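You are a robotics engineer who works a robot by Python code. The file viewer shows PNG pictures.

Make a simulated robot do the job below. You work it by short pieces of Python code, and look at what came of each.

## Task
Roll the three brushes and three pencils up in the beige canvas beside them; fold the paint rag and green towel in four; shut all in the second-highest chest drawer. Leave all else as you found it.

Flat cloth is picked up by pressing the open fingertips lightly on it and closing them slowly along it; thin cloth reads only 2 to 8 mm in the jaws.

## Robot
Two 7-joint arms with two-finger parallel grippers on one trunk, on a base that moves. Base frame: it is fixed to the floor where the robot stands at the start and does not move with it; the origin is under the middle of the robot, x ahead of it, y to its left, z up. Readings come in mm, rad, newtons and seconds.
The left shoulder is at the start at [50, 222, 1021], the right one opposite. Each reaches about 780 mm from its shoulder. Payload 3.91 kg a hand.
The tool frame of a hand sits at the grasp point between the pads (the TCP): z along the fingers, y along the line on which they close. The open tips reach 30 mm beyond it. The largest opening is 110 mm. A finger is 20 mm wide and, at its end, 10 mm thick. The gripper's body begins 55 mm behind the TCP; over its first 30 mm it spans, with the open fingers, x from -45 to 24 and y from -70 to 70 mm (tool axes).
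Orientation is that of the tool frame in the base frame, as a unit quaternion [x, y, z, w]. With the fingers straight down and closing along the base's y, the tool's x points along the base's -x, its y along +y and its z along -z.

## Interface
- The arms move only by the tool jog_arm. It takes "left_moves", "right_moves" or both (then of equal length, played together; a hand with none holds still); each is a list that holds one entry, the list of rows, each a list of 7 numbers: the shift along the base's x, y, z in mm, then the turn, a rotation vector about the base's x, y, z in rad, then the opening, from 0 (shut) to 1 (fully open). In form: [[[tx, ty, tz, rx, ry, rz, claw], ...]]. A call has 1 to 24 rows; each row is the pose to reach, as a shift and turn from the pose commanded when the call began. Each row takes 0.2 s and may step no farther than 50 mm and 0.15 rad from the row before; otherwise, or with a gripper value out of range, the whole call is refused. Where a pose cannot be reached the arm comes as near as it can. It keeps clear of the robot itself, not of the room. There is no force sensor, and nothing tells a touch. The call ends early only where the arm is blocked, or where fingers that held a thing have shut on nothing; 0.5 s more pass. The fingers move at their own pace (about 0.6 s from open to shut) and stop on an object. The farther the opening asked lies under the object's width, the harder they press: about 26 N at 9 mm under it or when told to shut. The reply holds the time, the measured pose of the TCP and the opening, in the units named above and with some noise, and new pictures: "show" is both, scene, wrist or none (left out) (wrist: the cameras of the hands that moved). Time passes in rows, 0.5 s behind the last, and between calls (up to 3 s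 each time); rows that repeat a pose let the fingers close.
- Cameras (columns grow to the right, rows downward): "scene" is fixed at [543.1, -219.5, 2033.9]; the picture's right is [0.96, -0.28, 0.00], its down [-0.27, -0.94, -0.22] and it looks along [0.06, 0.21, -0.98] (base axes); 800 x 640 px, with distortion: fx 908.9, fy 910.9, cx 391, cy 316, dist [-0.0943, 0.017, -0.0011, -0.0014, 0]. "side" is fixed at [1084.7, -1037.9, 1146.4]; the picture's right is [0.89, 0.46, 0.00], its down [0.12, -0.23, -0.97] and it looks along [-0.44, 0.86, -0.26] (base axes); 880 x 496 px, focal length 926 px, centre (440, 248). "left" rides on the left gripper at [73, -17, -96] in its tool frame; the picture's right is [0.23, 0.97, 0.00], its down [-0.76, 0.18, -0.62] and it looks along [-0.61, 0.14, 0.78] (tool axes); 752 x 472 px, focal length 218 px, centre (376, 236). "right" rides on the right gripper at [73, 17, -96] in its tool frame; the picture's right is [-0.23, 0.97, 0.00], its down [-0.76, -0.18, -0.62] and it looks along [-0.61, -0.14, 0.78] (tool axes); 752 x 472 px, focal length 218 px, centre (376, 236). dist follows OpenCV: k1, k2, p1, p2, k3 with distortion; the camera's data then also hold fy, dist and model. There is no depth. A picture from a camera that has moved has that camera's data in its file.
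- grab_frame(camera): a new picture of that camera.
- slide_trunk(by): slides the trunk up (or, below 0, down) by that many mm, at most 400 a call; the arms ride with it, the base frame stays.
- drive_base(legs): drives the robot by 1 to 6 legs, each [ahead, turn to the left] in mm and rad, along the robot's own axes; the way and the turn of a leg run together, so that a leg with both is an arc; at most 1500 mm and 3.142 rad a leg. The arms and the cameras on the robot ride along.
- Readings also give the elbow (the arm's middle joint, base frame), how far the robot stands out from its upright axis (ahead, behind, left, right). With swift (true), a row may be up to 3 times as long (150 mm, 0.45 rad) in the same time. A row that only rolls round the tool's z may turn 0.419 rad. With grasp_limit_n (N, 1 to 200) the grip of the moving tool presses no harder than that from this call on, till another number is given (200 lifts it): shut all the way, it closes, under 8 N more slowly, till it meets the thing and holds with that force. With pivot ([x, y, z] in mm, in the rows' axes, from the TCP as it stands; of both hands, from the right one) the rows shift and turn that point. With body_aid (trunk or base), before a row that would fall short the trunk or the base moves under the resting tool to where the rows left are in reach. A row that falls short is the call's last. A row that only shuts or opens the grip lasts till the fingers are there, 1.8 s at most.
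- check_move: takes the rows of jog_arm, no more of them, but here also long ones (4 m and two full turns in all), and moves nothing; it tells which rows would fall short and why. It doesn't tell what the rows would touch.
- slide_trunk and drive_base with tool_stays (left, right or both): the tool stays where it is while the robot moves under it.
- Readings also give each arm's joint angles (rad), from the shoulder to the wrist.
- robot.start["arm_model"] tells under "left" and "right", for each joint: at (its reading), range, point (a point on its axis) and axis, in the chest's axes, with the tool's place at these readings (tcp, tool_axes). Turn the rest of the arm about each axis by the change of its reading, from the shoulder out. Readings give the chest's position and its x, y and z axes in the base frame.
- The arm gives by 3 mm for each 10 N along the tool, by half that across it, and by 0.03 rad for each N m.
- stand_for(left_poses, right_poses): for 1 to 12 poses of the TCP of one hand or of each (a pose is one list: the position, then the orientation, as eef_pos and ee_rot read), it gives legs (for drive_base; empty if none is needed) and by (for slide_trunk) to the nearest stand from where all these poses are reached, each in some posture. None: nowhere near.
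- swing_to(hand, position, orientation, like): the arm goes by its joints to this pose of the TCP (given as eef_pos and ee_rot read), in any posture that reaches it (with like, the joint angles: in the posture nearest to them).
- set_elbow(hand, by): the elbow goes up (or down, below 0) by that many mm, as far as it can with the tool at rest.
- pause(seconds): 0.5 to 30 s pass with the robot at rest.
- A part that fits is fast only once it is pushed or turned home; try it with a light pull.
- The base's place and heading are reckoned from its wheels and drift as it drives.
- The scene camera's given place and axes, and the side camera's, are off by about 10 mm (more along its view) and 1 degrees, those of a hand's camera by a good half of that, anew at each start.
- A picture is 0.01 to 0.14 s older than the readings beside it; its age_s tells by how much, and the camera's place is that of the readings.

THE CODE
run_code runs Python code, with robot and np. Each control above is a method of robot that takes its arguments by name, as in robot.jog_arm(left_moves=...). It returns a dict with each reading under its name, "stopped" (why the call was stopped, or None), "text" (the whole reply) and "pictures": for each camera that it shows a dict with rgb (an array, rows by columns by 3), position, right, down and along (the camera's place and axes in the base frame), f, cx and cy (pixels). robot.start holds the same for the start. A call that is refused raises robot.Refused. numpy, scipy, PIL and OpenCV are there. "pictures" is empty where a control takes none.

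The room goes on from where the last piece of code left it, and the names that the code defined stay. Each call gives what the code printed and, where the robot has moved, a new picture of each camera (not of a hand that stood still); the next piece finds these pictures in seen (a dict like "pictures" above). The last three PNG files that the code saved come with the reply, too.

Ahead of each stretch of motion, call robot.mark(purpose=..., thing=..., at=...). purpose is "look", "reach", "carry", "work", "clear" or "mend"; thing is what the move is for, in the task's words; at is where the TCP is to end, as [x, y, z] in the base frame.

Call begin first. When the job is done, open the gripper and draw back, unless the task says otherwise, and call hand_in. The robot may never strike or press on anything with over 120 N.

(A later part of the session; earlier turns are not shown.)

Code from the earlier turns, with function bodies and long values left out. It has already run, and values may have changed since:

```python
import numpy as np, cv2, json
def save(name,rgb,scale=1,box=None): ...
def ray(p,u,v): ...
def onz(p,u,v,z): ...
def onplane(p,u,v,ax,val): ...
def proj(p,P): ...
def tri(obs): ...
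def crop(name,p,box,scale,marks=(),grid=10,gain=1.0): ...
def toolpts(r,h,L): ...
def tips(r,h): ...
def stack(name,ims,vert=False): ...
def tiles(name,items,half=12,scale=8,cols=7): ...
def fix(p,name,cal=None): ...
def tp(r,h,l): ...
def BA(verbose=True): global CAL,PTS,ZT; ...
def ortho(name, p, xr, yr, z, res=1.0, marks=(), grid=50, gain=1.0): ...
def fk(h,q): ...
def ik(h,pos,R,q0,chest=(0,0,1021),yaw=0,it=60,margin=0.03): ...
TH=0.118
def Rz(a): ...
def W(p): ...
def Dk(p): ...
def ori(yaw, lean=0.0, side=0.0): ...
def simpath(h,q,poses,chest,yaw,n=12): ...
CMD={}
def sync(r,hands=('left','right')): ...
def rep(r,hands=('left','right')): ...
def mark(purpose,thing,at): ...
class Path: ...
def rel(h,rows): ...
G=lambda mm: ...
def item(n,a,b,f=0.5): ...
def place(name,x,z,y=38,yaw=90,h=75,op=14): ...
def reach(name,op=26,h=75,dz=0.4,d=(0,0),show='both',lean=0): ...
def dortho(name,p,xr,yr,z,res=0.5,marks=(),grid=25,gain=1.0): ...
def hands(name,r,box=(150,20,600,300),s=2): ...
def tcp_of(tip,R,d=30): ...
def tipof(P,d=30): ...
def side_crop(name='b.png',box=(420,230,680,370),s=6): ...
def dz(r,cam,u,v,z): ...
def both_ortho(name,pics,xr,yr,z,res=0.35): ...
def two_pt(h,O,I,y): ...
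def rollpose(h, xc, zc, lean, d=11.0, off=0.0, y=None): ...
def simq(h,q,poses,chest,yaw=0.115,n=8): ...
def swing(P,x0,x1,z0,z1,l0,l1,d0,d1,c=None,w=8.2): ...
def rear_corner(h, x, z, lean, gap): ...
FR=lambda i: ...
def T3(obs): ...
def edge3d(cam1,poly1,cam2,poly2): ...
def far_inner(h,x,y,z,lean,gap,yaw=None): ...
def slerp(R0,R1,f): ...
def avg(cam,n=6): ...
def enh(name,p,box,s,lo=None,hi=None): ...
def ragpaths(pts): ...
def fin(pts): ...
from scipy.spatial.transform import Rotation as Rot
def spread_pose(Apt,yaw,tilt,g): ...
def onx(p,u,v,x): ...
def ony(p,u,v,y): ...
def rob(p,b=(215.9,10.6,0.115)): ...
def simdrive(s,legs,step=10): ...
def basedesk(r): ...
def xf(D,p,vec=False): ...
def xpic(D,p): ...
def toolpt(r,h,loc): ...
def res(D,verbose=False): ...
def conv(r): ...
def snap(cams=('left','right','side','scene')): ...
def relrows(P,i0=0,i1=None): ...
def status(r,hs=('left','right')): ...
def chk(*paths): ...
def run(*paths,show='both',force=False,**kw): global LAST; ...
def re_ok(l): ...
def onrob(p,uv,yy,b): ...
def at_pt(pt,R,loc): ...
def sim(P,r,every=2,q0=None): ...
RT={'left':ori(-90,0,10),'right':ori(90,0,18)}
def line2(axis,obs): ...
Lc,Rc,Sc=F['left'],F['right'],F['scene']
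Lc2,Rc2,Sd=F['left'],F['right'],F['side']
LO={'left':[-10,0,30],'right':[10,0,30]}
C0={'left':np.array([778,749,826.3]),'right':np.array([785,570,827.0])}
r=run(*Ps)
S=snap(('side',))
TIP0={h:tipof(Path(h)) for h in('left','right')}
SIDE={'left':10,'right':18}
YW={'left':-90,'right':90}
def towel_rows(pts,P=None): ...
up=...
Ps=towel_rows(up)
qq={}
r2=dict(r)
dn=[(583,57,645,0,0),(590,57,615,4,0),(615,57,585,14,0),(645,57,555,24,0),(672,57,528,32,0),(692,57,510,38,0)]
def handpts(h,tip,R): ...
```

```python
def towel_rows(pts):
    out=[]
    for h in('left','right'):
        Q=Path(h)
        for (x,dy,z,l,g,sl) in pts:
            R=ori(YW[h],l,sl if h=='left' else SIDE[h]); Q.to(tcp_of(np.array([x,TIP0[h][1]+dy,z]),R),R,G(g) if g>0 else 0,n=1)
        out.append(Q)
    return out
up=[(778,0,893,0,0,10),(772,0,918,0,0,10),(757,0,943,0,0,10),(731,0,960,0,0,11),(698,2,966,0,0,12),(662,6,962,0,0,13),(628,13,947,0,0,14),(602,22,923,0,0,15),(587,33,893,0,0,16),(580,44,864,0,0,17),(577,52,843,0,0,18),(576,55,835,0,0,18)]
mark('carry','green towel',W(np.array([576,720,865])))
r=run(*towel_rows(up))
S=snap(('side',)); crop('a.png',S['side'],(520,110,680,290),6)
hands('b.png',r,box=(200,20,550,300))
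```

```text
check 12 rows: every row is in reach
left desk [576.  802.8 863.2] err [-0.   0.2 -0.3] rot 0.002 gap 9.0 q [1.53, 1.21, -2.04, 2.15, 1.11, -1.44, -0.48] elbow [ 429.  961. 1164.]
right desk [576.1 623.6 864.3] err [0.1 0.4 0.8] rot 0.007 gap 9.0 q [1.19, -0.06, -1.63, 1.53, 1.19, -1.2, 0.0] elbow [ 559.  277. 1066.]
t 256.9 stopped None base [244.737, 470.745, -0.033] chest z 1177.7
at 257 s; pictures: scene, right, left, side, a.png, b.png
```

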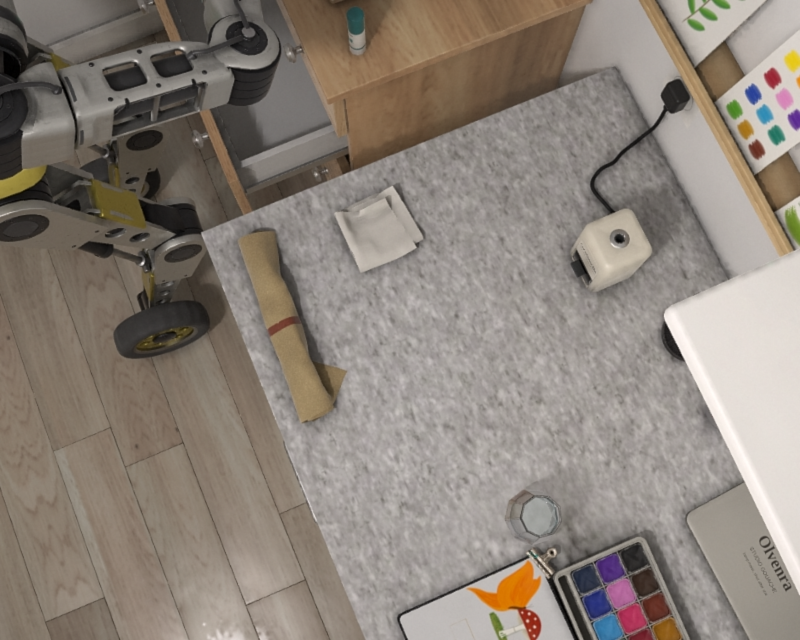

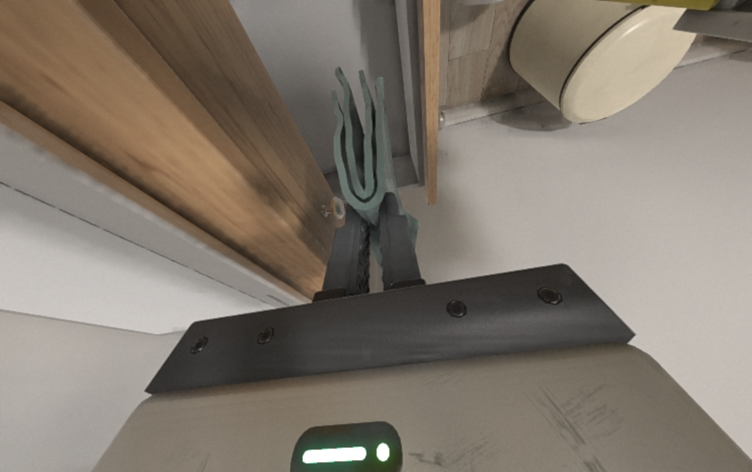

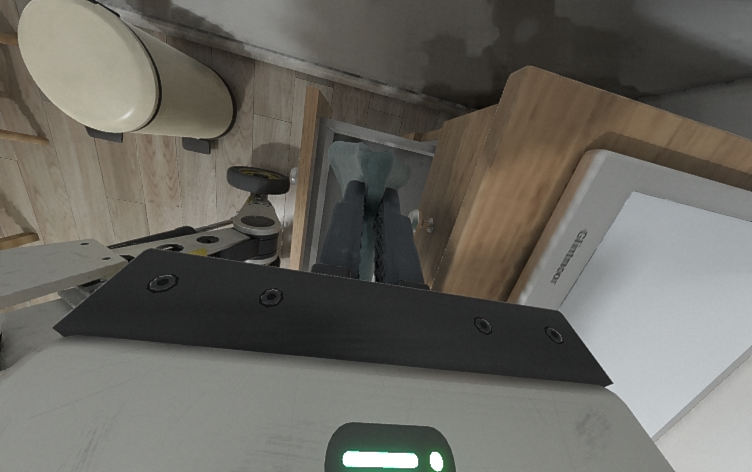

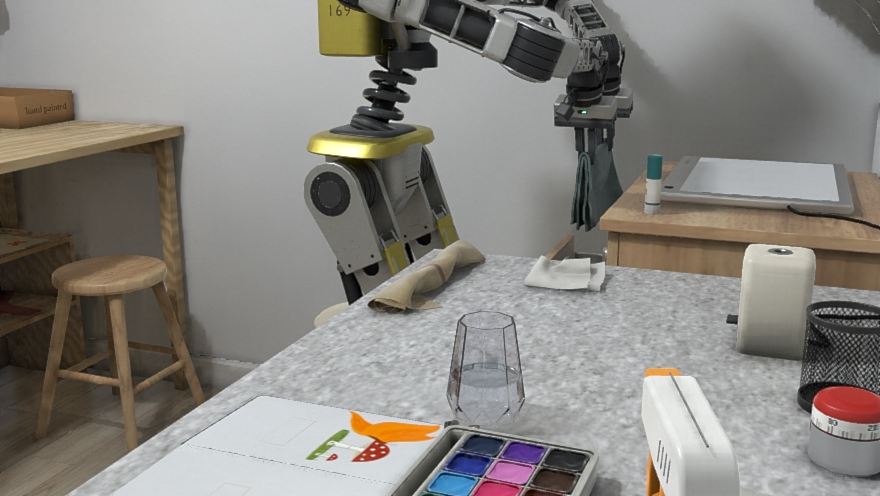

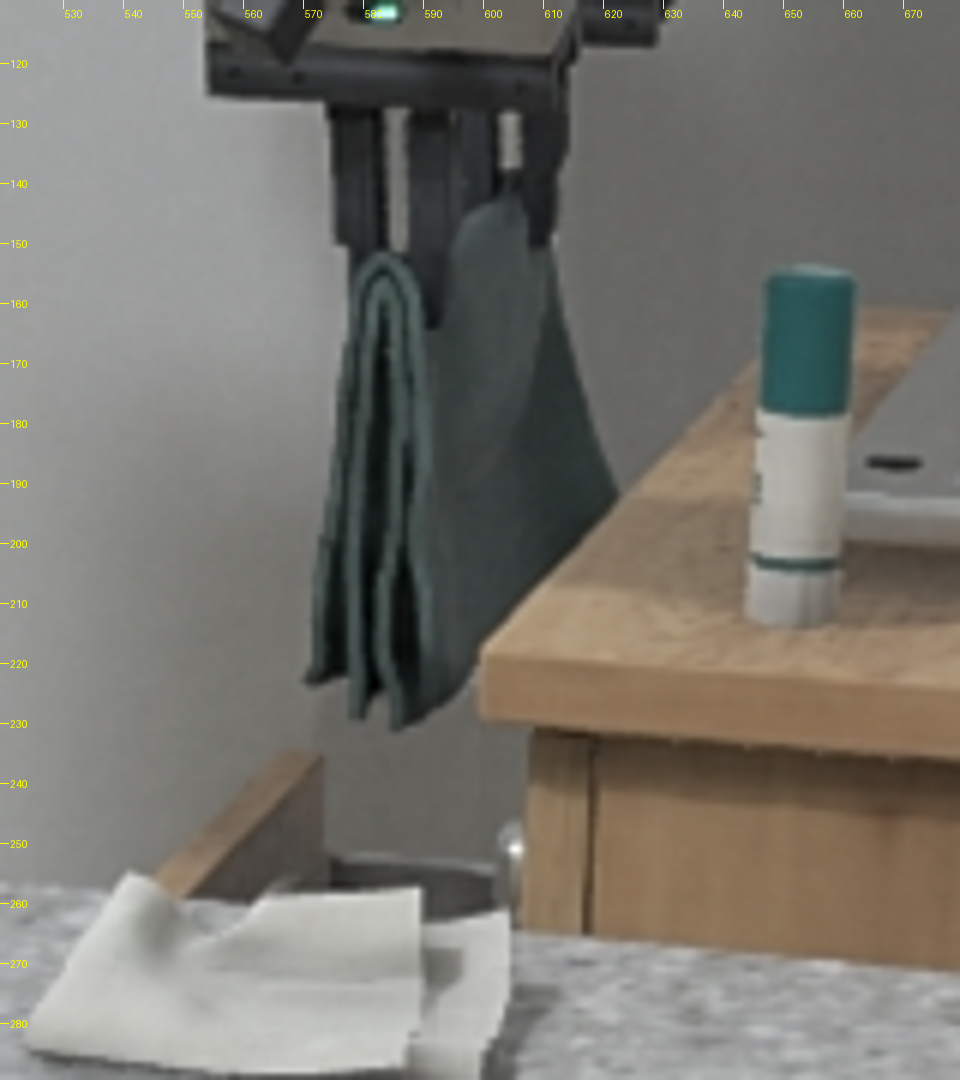

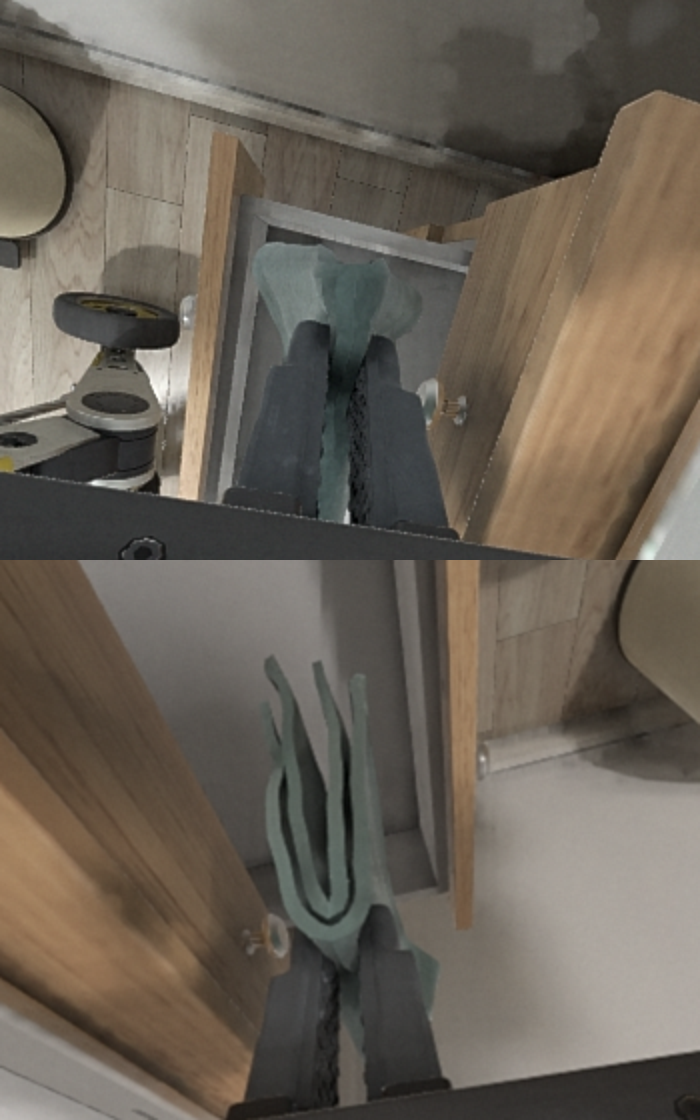

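```python
F={k:fix(p,k) for k,p in r['pictures'].items()}; F['side']=fix(S['side'],'side')
for a,b_ in [((570.5,223.5),(380,77)),((579,229),(359,70)),((585.5,231),(336,68)),((591,227),(332,91))]: print(T3([(F['side'],*a),(F['right'],*b_)]))
print('left rear',T3([(F['left'],328,150),(F['right'],418,221)]),[Dk(onz(F['left'],*uv,722)).round() for uv in [(328,150),(333,142),(345,141)]])
print('left front',[Dk(onz(F['left'],*uv,722)).round() for uv in [(410,170),(405,163),(400,187)]], ony(F['side'],622,192,835))
print('floor', line2(0,[(F['left'],(335,134)),(F['left'],(430,156)),(F['right'],(410,156)),(F['right'],(325,172))]))
enh('a.png',r['pictures']['left'],(300,100,450,240),7,30,160)
enh('b.png',r['pictures']['right'],(300,50,450,290),5,30,170)
```

```text
(array([554.2, 605.7, 716.6]), [0.9, 0.9])
(array([571.6, 599.8, 708.1]), [2.0, 2.0])
(array([588.1, 593.4, 707.2]), [0.1, 0.1])
(array([596.3, 606.6, 713. ]), [0.6, 0.6])
left rear (array([531.3, 828.9, 711. ]), [0.5, 0.5]) [array([532., 829., 722.]), array([536., 838., 722.]), array([548., 842., 722.])]
left front [array([623., 829., 722.]), array([616., 835., 722.]), array([617., 808., 722.])] [613.7 835.  740.2]
floor (array([856.3, 496.7]), array([ 1.5, -1.7, -5.2,  5.3]))
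at 257 s; pictures: a.png, b.png
```

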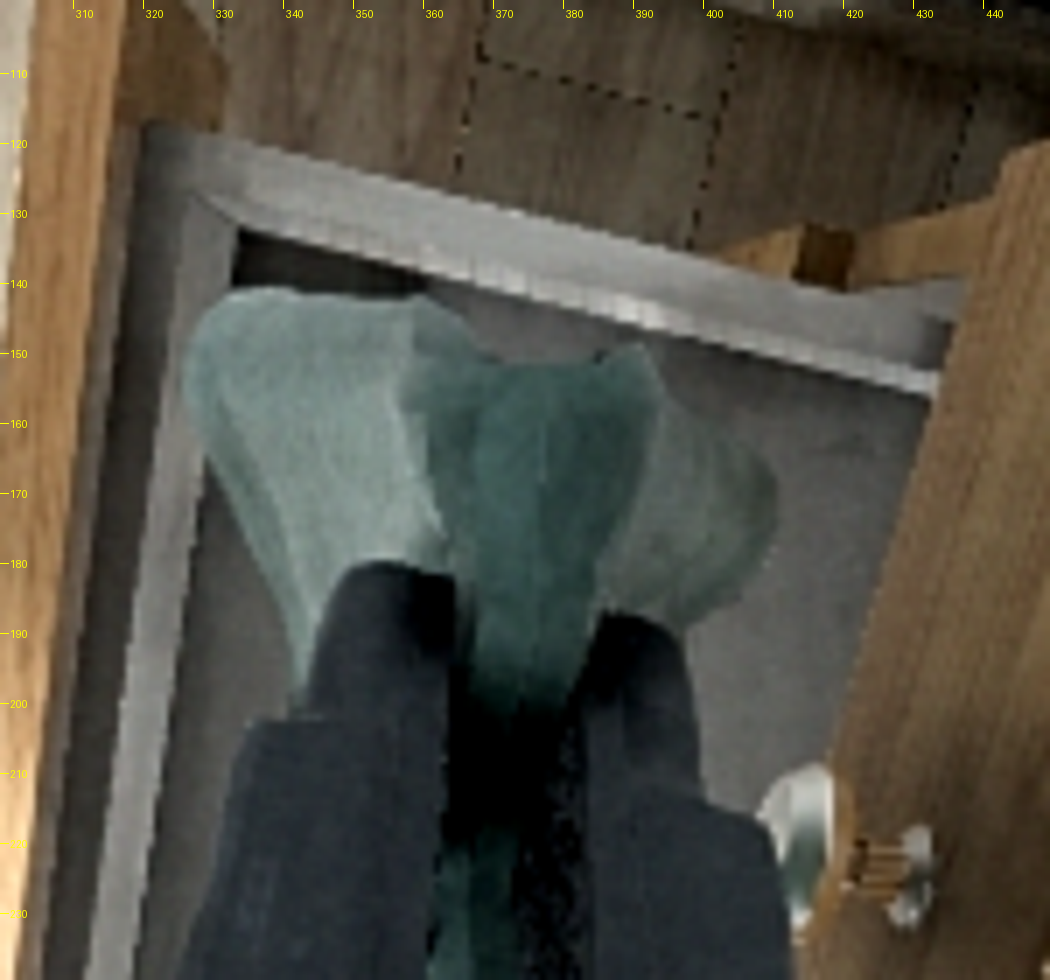

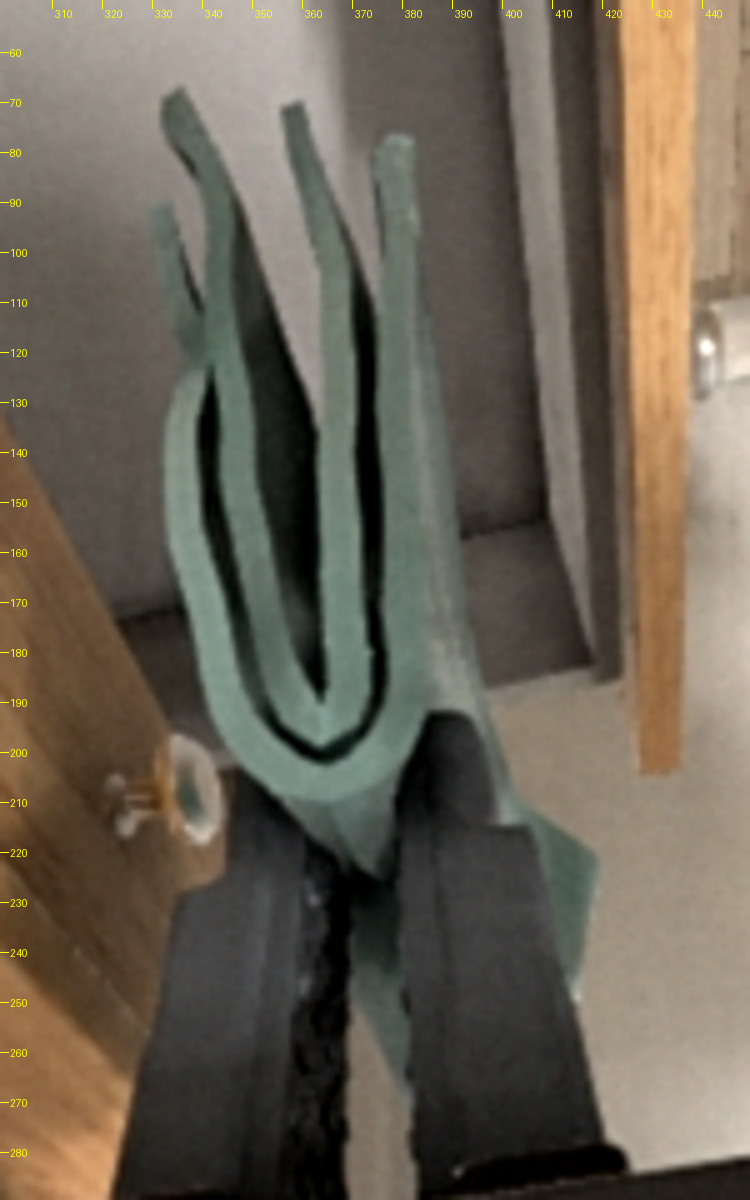

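```python
mark('carry','green towel',W(np.array([640,720,550])))
r=conv(robot.slide_trunk(by=-150)); LAST=r; 
for h in('left','right'):
    CMD[h]['p']=CMD[h]['p']+[0,0,0]
sync(r); status(r)
for h in CMD: CMD[h]['c']=0.0
def towel_rows(pts):
    out=[]
    for h in('left','right'):
        Q=Path(h)
        for (x,dy,z,l,g,dzr) in pts:
            R=ori(YW[h],l,18); Q.to(tcp_of(np.array([x,TIP0[h][1]+dy,z+(dzr if h=='right' else 0)]),R),R,G(g) if g>0 else 0,n=1)
        out.append(Q)
    return out
dn=[(566,55,668,-2,0,-2),(552,55,648,-5,0,-4),(541,55,632,-8,0,-6),(541,55,621,-9,0,-8),(553,55,615,-9,0,-8),(571,55,611,-7,0,-8),(590,55,605,-4,0,-7),(606,55,596,0,0,-5)]
Ps=towel_rows(dn)
for P in Ps:
    for (p,R,c) in P.rows[2::2]+P.rows[-1:]:
        cam,body=handpts(P.h,p+(Rot.from_rotvec([0,0,-TH])*R).apply([0,0,30]),R); print(P.h,'body x',body[:,0].min().round(),body[:,0].max().round(),'z',body[:,2].min().round(),body[:,2].max().round(),'wrist',Dk(W(p)-R.apply([0,0,190])).round())
print(chk(*Ps))
```

```text
left desk [576.4 802.3 714.1] err [0. 0. 0.] rot 0.0 gap 9.0 q [1.55, 1.21, -2.06, 2.15, 1.11, -1.44, -0.48] elbow [ 430.  960. 1016.]
right desk [576.  623.6 715.3] err [0. 0. 0.] rot 0.0 gap 9.0 q [1.2, -0.06, -1.64, 1.53, 1.19, -1.2, 0.02] elbow [560. 278. 919.]
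t 259.8 stopped None base [244.737, 470.745, -0.033] chest z 1028.5
left body x 500.0 614.0 z 691.0 783.0 wrist [572. 745. 839.]
left body x 514.0 628.0 z 673.0 767.0 wrist [587. 745. 822.]
left body x 543.0 653.0 z 668.0 753.0 wrist [605. 744. 814.]
left body x 553.0 659.0 z 663.0 741.0 wrist [606. 744. 805.]
right body x 500.0 614.0 z 692.0 783.0 wrist [572. 565. 833.]
right body x 514.0 628.0 z 672.0 765.0 wrist [587. 565. 814.]
right body x 543.0 653.0 z 668.0 753.0 wrist [605. 565. 807.]
right body x 553.0 659.0 z 664.0 743.0 wrist [606. 565. 800.]
check 8 rows: every row is in reach
True
at 260 s; pictures: scene, right, left, side
```

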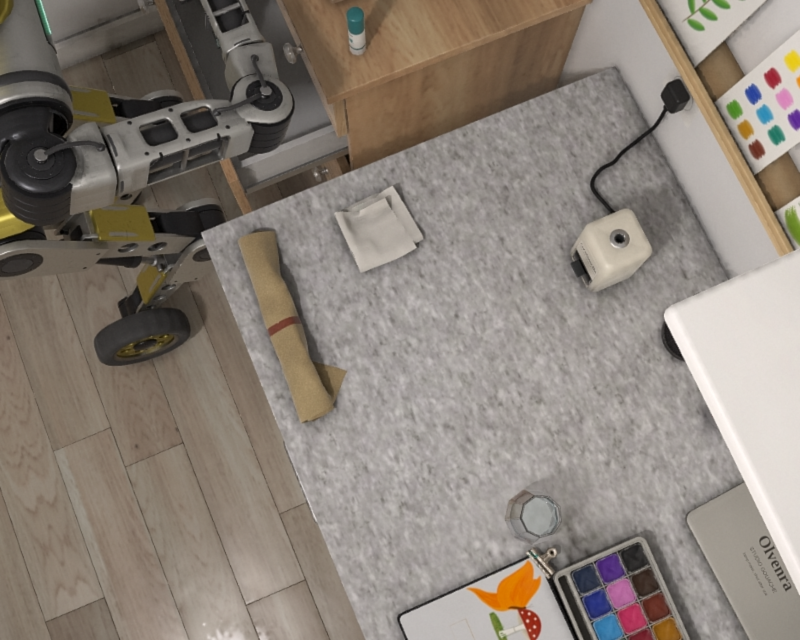

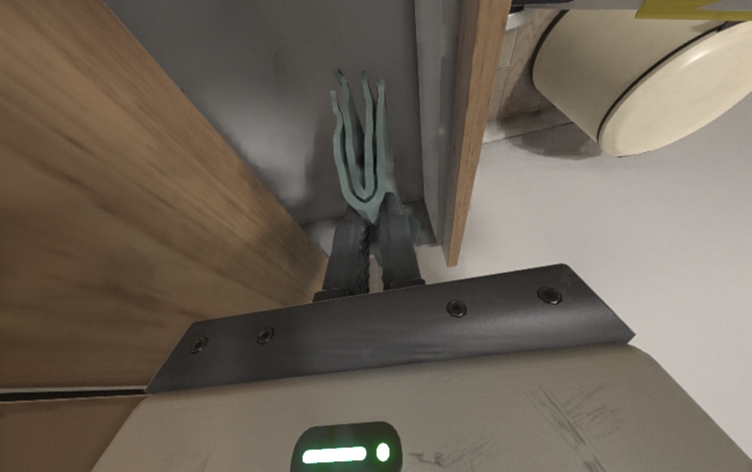

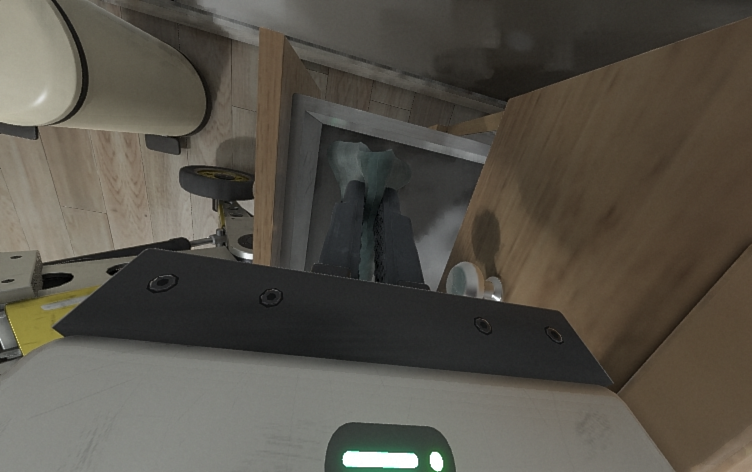

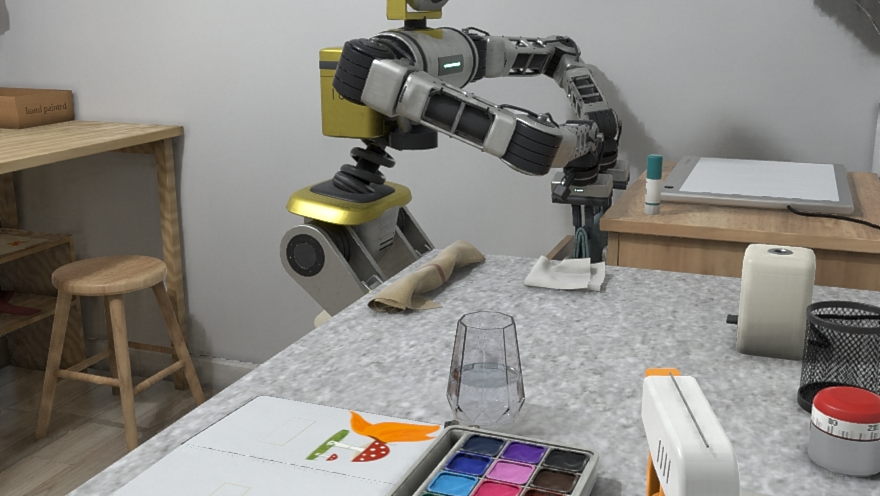

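```python
A={c:avg(c,3) for c in ('left','right')}; F2={k:fix(A[k],k) for k in A}
enh('a.png',A['left'],(280,80,500,200),5,30,130); enh('b.png',A['right'],(290,150,470,280),6,30,150)
print(T3([(F2['left'],322,123.5),(F['left'],334,132),(Lc2,240,42),(Rc,530,101),(F['right'],409.5,153.5),(F2['right'],424,201)]))
print('top knob',T3([(F2['left'],463,280),(F['left'],415,218),(Lc,438,150),(F['right'],338,208)]))
```

```text
(array([510.1, 857.9, 492.4]), [0.8, 1.8, 3.3, 1.1, 1.0, 1.4])
top knob (array([652.1, 769.2, 696.6]), [0.9, 1.3, 2.7, 1.3])
at 261 s; pictures: a.png, b.png
```

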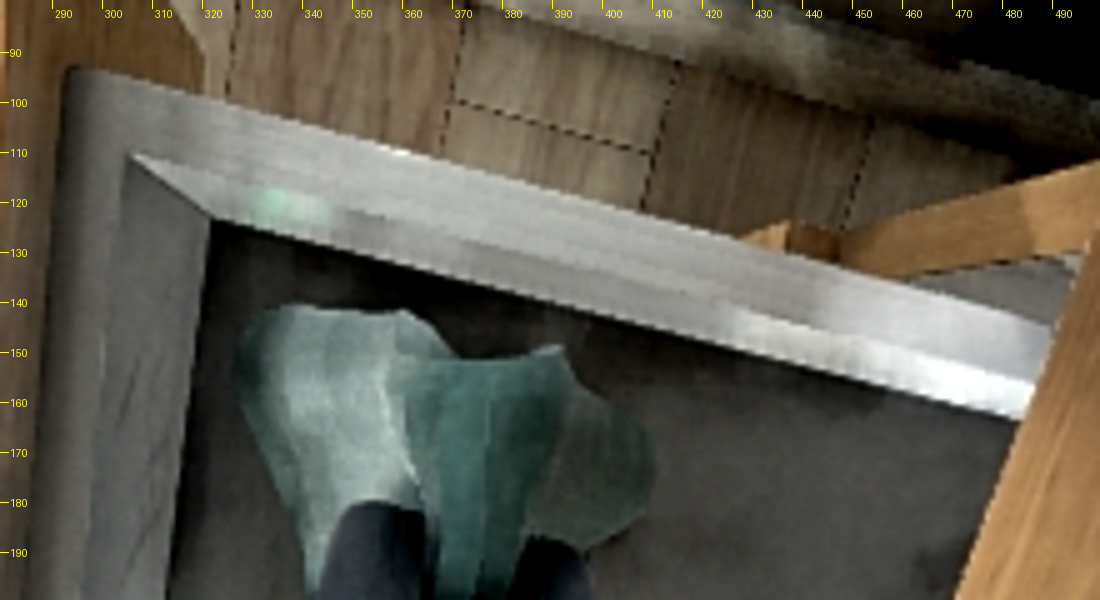

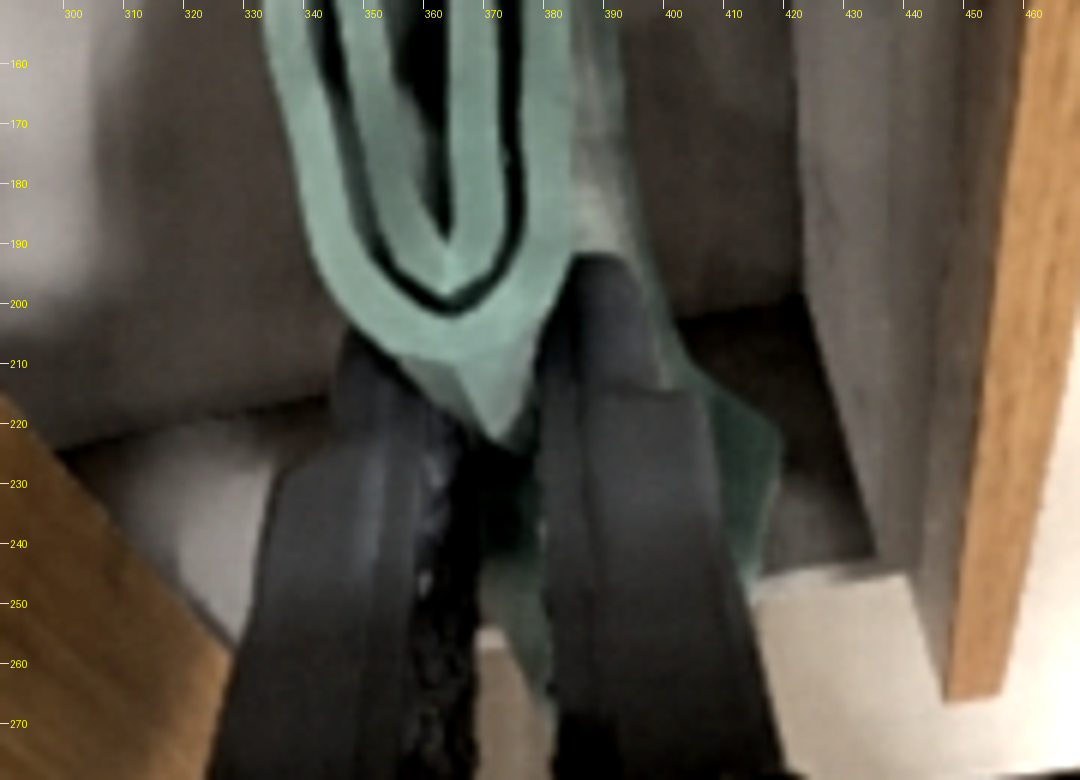

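```python
dn=[(566,55,668,-2,0,-2),(552,55,648,-5,0,-4),(541,55,633,-8,0,-5),(540,55,624,-9,0,-6),(553,55,618,-7,0,-6),(571,55,614,-1,0,-6),(588,55,609,6,0,-6),(603,55,600,14,0,-5)]
r=run(*towel_rows(dn))
enh('a.png',r['pictures']['left'],(240,60,520,280),4,30,150); enh('b.png',r['pictures']['right'],(270,30,520,280),4,30,170)
```

```text
check 8 rows: every row is in reach
left desk [595.6 802.6 626.7] err [-0.2 -0.3 -1. ] rot 0.003 gap 8.6 q [1.31, 1.11, -2.15, 2.03, 0.64, -1.16, -0.24] elbow [448. 948. 981.]
right desk [595.4 623.5 621.6] err [-0.4 -0.1 -1.1] rot 0.007 gap 8.6 q [1.05, -0.1, -1.82, 1.39, 0.8, -1.03, 0.17] elbow [539. 291. 880.]
t 262.7 stopped None base [244.737, 470.745, -0.033] chest z 1029.4
at 263 s; pictures: scene, right, left, side, a.png, b.png
```

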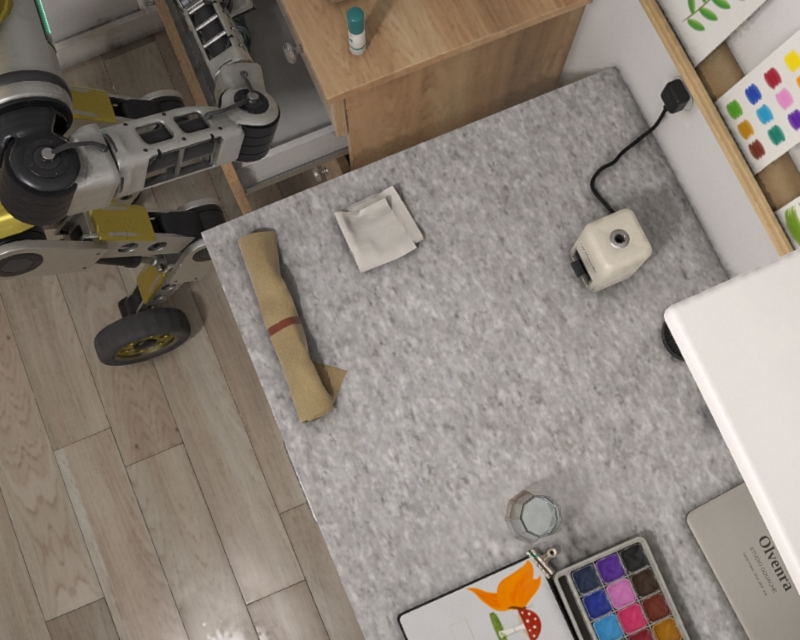

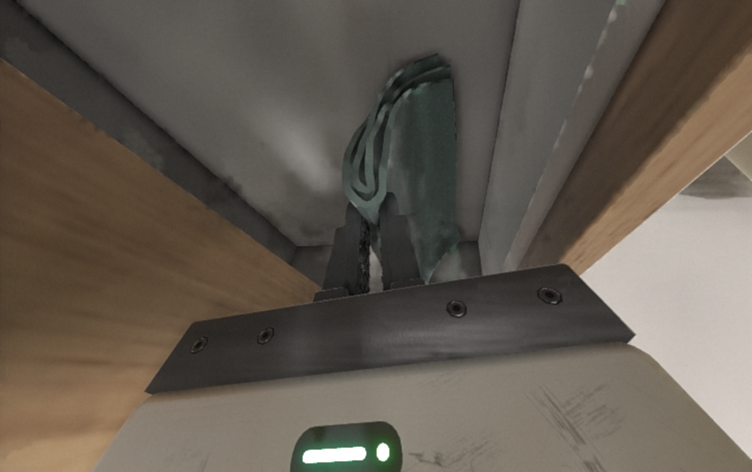

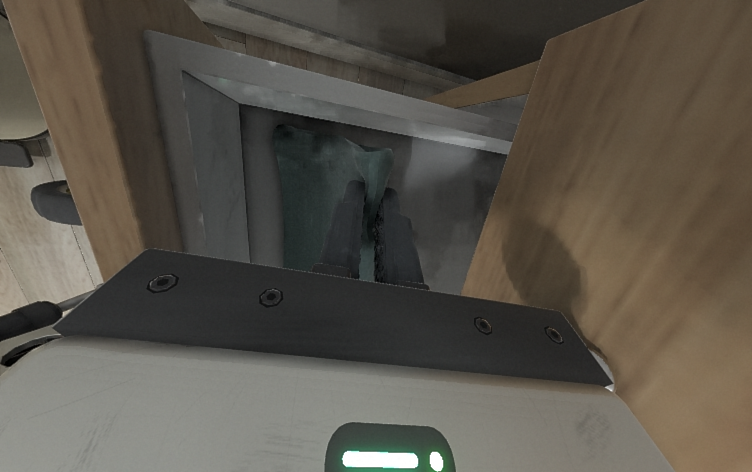

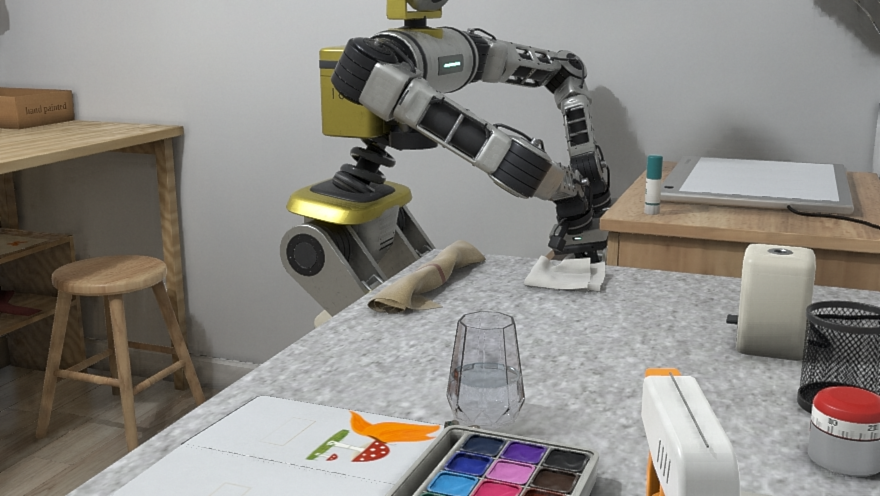

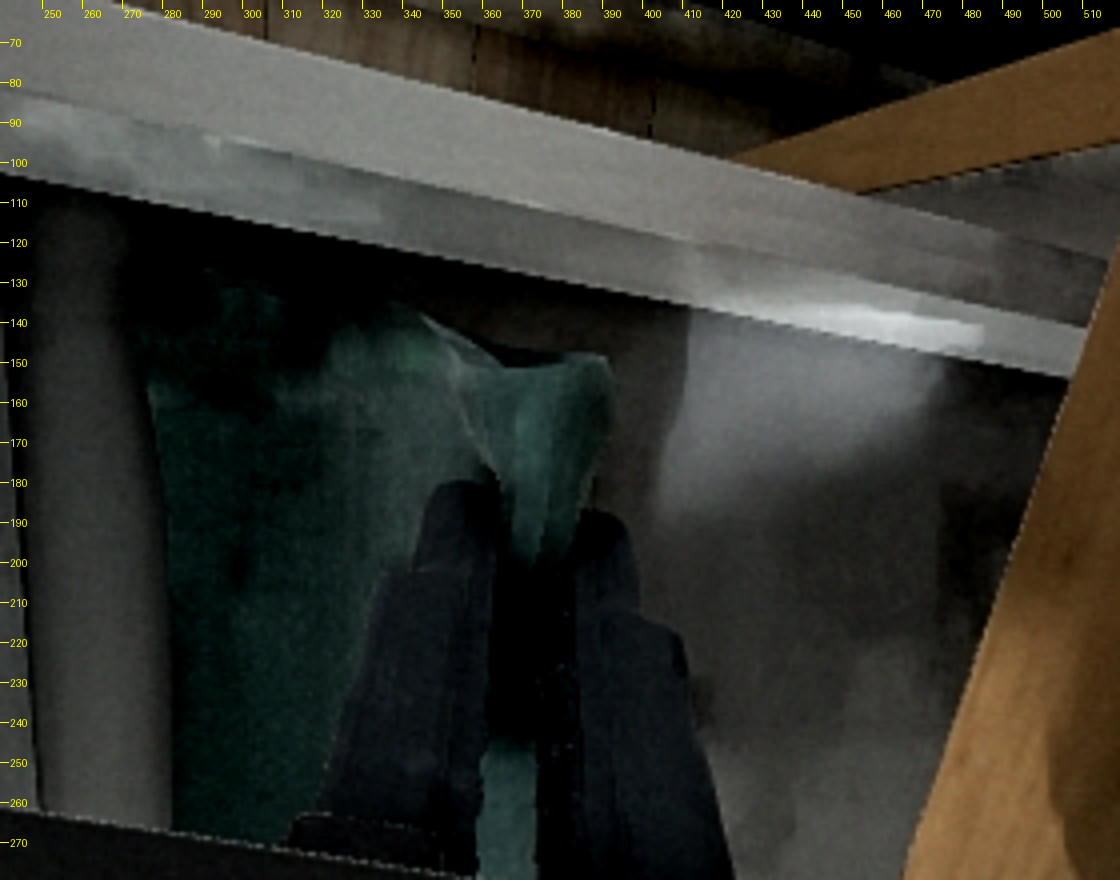

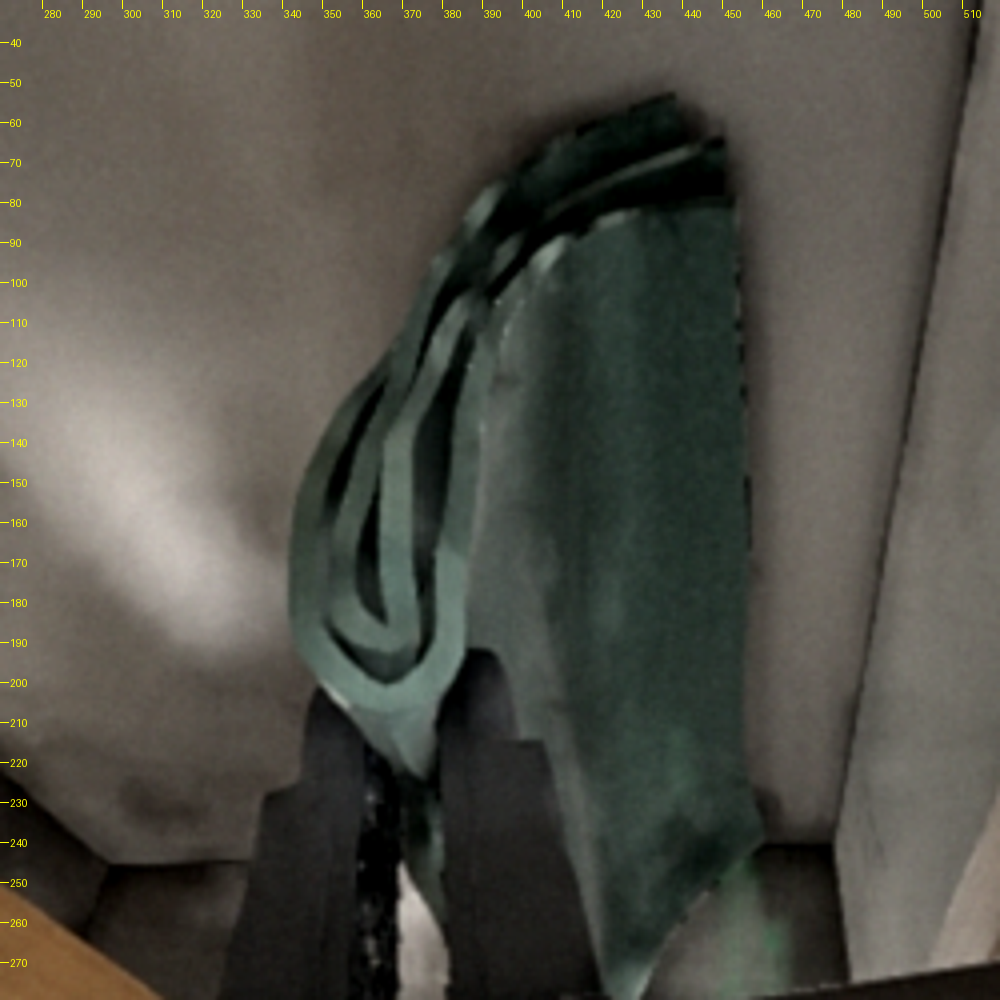

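```python
def clear_chest(h,p,R,g=0):
    # smallest distances of the hand's body to top drawer, its knobs, and the open drawer's front
    tcp=W(p); w=max(53,g/2+18); pts=[]
    for z in np.linspace(-55,-115,7):
        for x in np.linspace(-45,24,5):
            for y in(-w,w): pts.append([x,y,z])
        for y in np.linspace(-w,w,7):
            for x in(-45,24): pts.append([x,y,z])
    for z in np.linspace(-115,-230,8):
        for a in np.linspace(0,2*np.pi,12,endpoint=False): pts.append([46*np.cos(a),46*np.sin(a),z])
    for z in np.linspace(30,-55,6):
        t=10 if z>5 else 17
        for x in(-10,10):
            for y in(-g/2-t,g/2+t): pts.append([x,y,z])
    X=np.array([Dk(tcp+R.apply(q)) for q in pts]); cam,_=handpts(h,p+(Rot.from_rotvec([0,0,-TH])*R).apply([0,0,30]),R); X=np.vstack([X,cam])
    def box(lo,hi):
        d=np.maximum(np.maximum(np.array(lo)-X,X-np.array(hi)),0); return float(np.linalg.norm(d,axis=1).min().round())
    return dict(top=box([680,338,617],[1100,907,780]),lid=box([665,322,778],[1100,925,799]),knob=min(box([647,749,678],[681,787,716]),box([647,459,678],[681,497,716])),
                front=min(box([482,338,445],[499,907,617]),box([499,376,480],[512,870,595])),side=min(box([499,857,480],[900,872,595]),box([499,373,480],[900,389,595])),floor=float((X[:,2].min()-492.4).round()))
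dn=[(617,55,584,20,0,-3),(632,55,564,24,0,-2),(647,55,544,27,0,-1),(661,55,528,30,0,0),(671,55,519,32,0,0)]
Ps=towel_rows(dn)
for P in Ps:
    for p,R,c in P.rows: print(P.h,p.round(),clear_chest(P.h,p,R))
rel=[(676,55,519,33,22,0),(684,55,521,35,34,0),(694,55,523,38,42,0),(702,55,524,41,44,0)]
for P in towel_rows(rel):
    for (p,R,c),q in zip(P.rows,rel): print(P.h,p.round(),clear_chest(P.h,p,R,q[4]))
print(chk(*towel_rows(dn+rel)))
```

```text
left [607. 803. 611.] {'top': 42.0, 'lid': 62.0, 'knob': 9.0, 'front': 41.0, 'side': 35.0, 'floor': 85.0}
left [620. 803. 590.] {'top': 34.0, 'lid': 74.0, 'knob': 9.0, 'front': 37.0, 'side': 34.0, 'floor': 65.0}
left [633. 804. 569.] {'top': 24.0, 'lid': 81.0, 'knob': 10.0, 'front': 36.0, 'side': 34.0, 'floor': 44.0}
left [646. 804. 553.] {'top': 16.0, 'lid': 88.0, 'knob': 10.0, 'front': 33.0, 'side': 34.0, 'floor': 28.0}
left [655. 804. 543.] {'top': 9.0, 'lid': 92.0, 'knob': 11.0, 'front': 37.0, 'side': 23.0, 'floor': 18.0}
right [607. 624. 608.] {'top': 42.0, 'lid': 60.0, 'knob': 72.0, 'front': 42.0, 'side': 127.0, 'floor': 82.0}
right [620. 624. 588.] {'top': 34.0, 'lid': 71.0, 'knob': 70.0, 'front': 39.0, 'side': 115.0, 'floor': 63.0}
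right [633. 624. 568.] {'top': 24.0, 'lid': 81.0, 'knob': 68.0, 'front': 39.0, 'side': 108.0, 'floor': 43.0}
right [646. 624. 553.] {'top': 16.0, 'lid': 88.0, 'knob': 68.0, 'front': 36.0, 'side': 105.0, 'floor': 28.0}
right [655. 625. 543.] {'top': 9.0, 'lid': 92.0, 'knob': 70.0, 'front': 38.0, 'side': 105.0, 'floor': 18.0}
left [617. 803. 599.] {'top': 32.0, 'lid': 64.0, 'knob': 3.0, 'front': 42.0, 'side': 33.0, 'floor': 70.0}
left [638. 804. 571.] {'top': 19.0, 'lid': 75.0, 'knob': 4.0, 'front': 42.0, 'side': 32.0, 'floor': 39.0}
left [660. 804. 543.] {'top': 6.0, 'lid': 92.0, 'knob': 10.0, 'front': 41.0, 'side': 22.0, 'floor': 7.0}
left [667. 804. 544.] {'top': 1.0, 'lid': 92.0, 'knob': 8.0, 'front': 45.0, 'side': 21.0, 'floor': 8.0}
right [617. 624. 596.] {'top': 32.0, 'lid': 61.0, 'knob': 68.0, 'front': 44.0, 'side': 120.0, 'floor': 67.0}
right [638. 624. 570.] {'top': 19.0, 'lid': 75.0, 'knob': 67.0, 'front': 44.0, 'side': 108.0, 'floor': 37.0}
right [660. 625. 543.] {'top': 6.0, 'lid': 92.0, 'knob': 70.0, 'front': 41.0, 'side': 106.0, 'floor': 7.0}
right [667. 625. 544.] {'top': 1.0, 'lid': 92.0, 'knob': 69.0, 'front': 45.0, 'side': 106.0, 'floor': 8.0}
check 9 rows: every row is in reach
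True
at 263 s; pictures: scene, side
```

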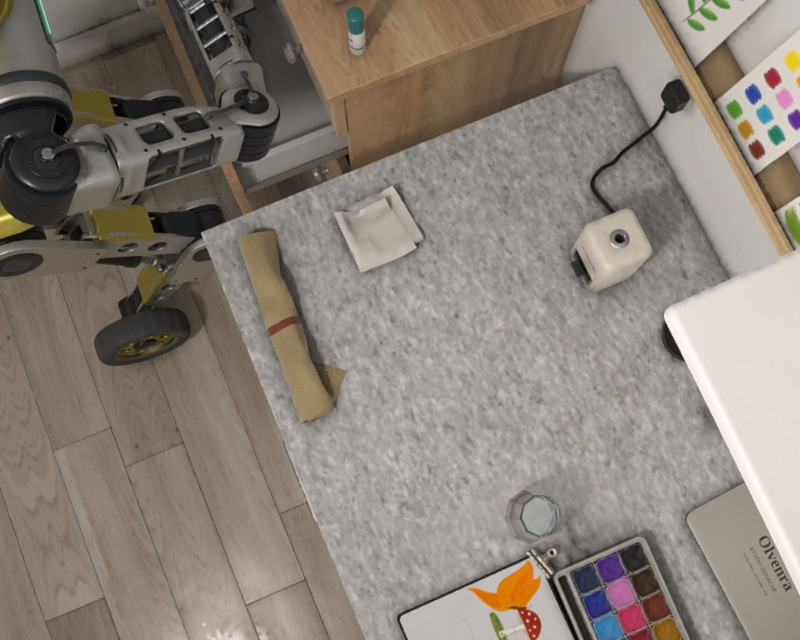

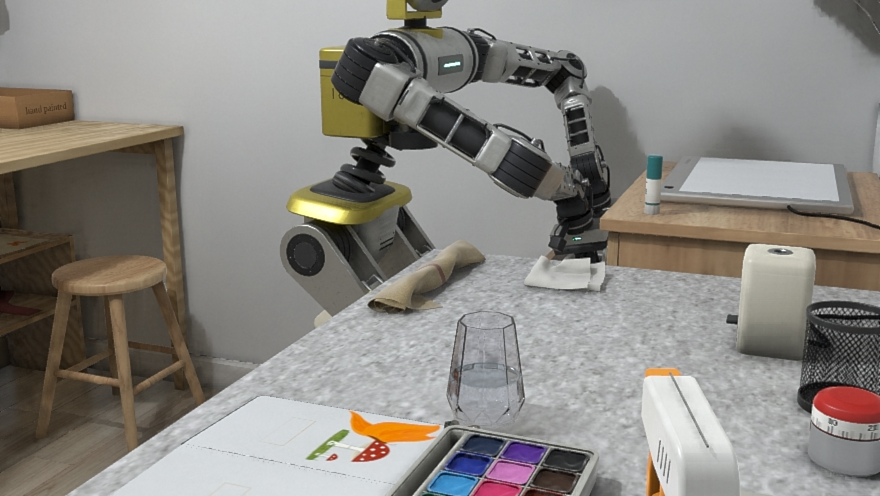

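```python
for (x,z,g) in [(617,584,9),(632,564,9),(647,545,9),(661,529,9),(670,521,9),(676,523,22),(684,527,34),(694,530,40),(702,531,40)]:
    o=[]
    for l in range(20,56,4):
        R=ori(-90,l,18); c=clear_chest('left',tcp_of(np.array([x,812.,z]),R),R,g); o.append((l,int(min(c['top'],c['knob'])),int(min(c['front'],c['side'])),int(c['floor'])))
    print(x,z,g,[q for q in o if q[1]>8 and q[2]>5])
```

```text
617 584 9 [(20, 9, 34, 84), (24, 16, 34, 83), (28, 23, 28, 82), (32, 30, 21, 81), (36, 37, 14, 80), (40, 44, 6, 80)]
632 564 9 [(24, 9, 34, 63), (28, 15, 31, 62), (32, 22, 22, 61), (36, 28, 13, 60), (40, 34, 6, 60)]
647 545 9 [(28, 12, 33, 43), (32, 19, 26, 42), (36, 27, 16, 41), (40, 34, 8, 41)]
661 529 9 [(32, 14, 29, 26), (36, 24, 21, 25), (40, 32, 15, 25), (44, 40, 6, 24)]
670 521 9 [(32, 10, 25, 18), (36, 17, 19, 17), (40, 24, 12, 17), (44, 31, 6, 16)]
676 523 22 [(36, 11, 21, 16), (40, 18, 14, 15), (44, 25, 8, 14)]
684 527 34 [(40, 10, 18, 15), (44, 17, 12, 14)]
694 530 40 [(48, 14, 7, 13)]
702 531 40 []
at 263 s; pictures: none, as the robot has not moved
```

```python
dn=[(616,55,585,22,0,-3),(631,55,565,27,0,-2),(646,55,546,31,0,-1),(660,55,530,34,0,0),(669,55,521,36,0,0)]
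r=run(*towel_rows(dn))
enh('a.png',r['pictures']['left'],(150,30,520,280),3,20,130); enh('b.png',r['pictures']['right'],(270,30,620,280),3,20,150)
```

```text
check 5 rows: every row is in reach
left desk [651.4 803.6 543.2] err [ 0.  -0.8 -0.9] rot 0.003 gap 8.6 q [1.0, 0.93, -2.11, 1.68, 0.0, -0.96, 0.16] elbow [462. 915. 917.]
right desk [651.  624.7 542.9] err [-0.4 -0.3 -1.2] rot 0.005 gap 8.6 q [0.85, -0.25, -1.96, 0.96, 0.23, -0.87, 0.47] elbow [495. 332. 836.]
t 264.5 stopped None base [244.737, 470.745, -0.033] chest z 1029.4
at 264 s; pictures: scene, right, left, side, a.png, b.png
```

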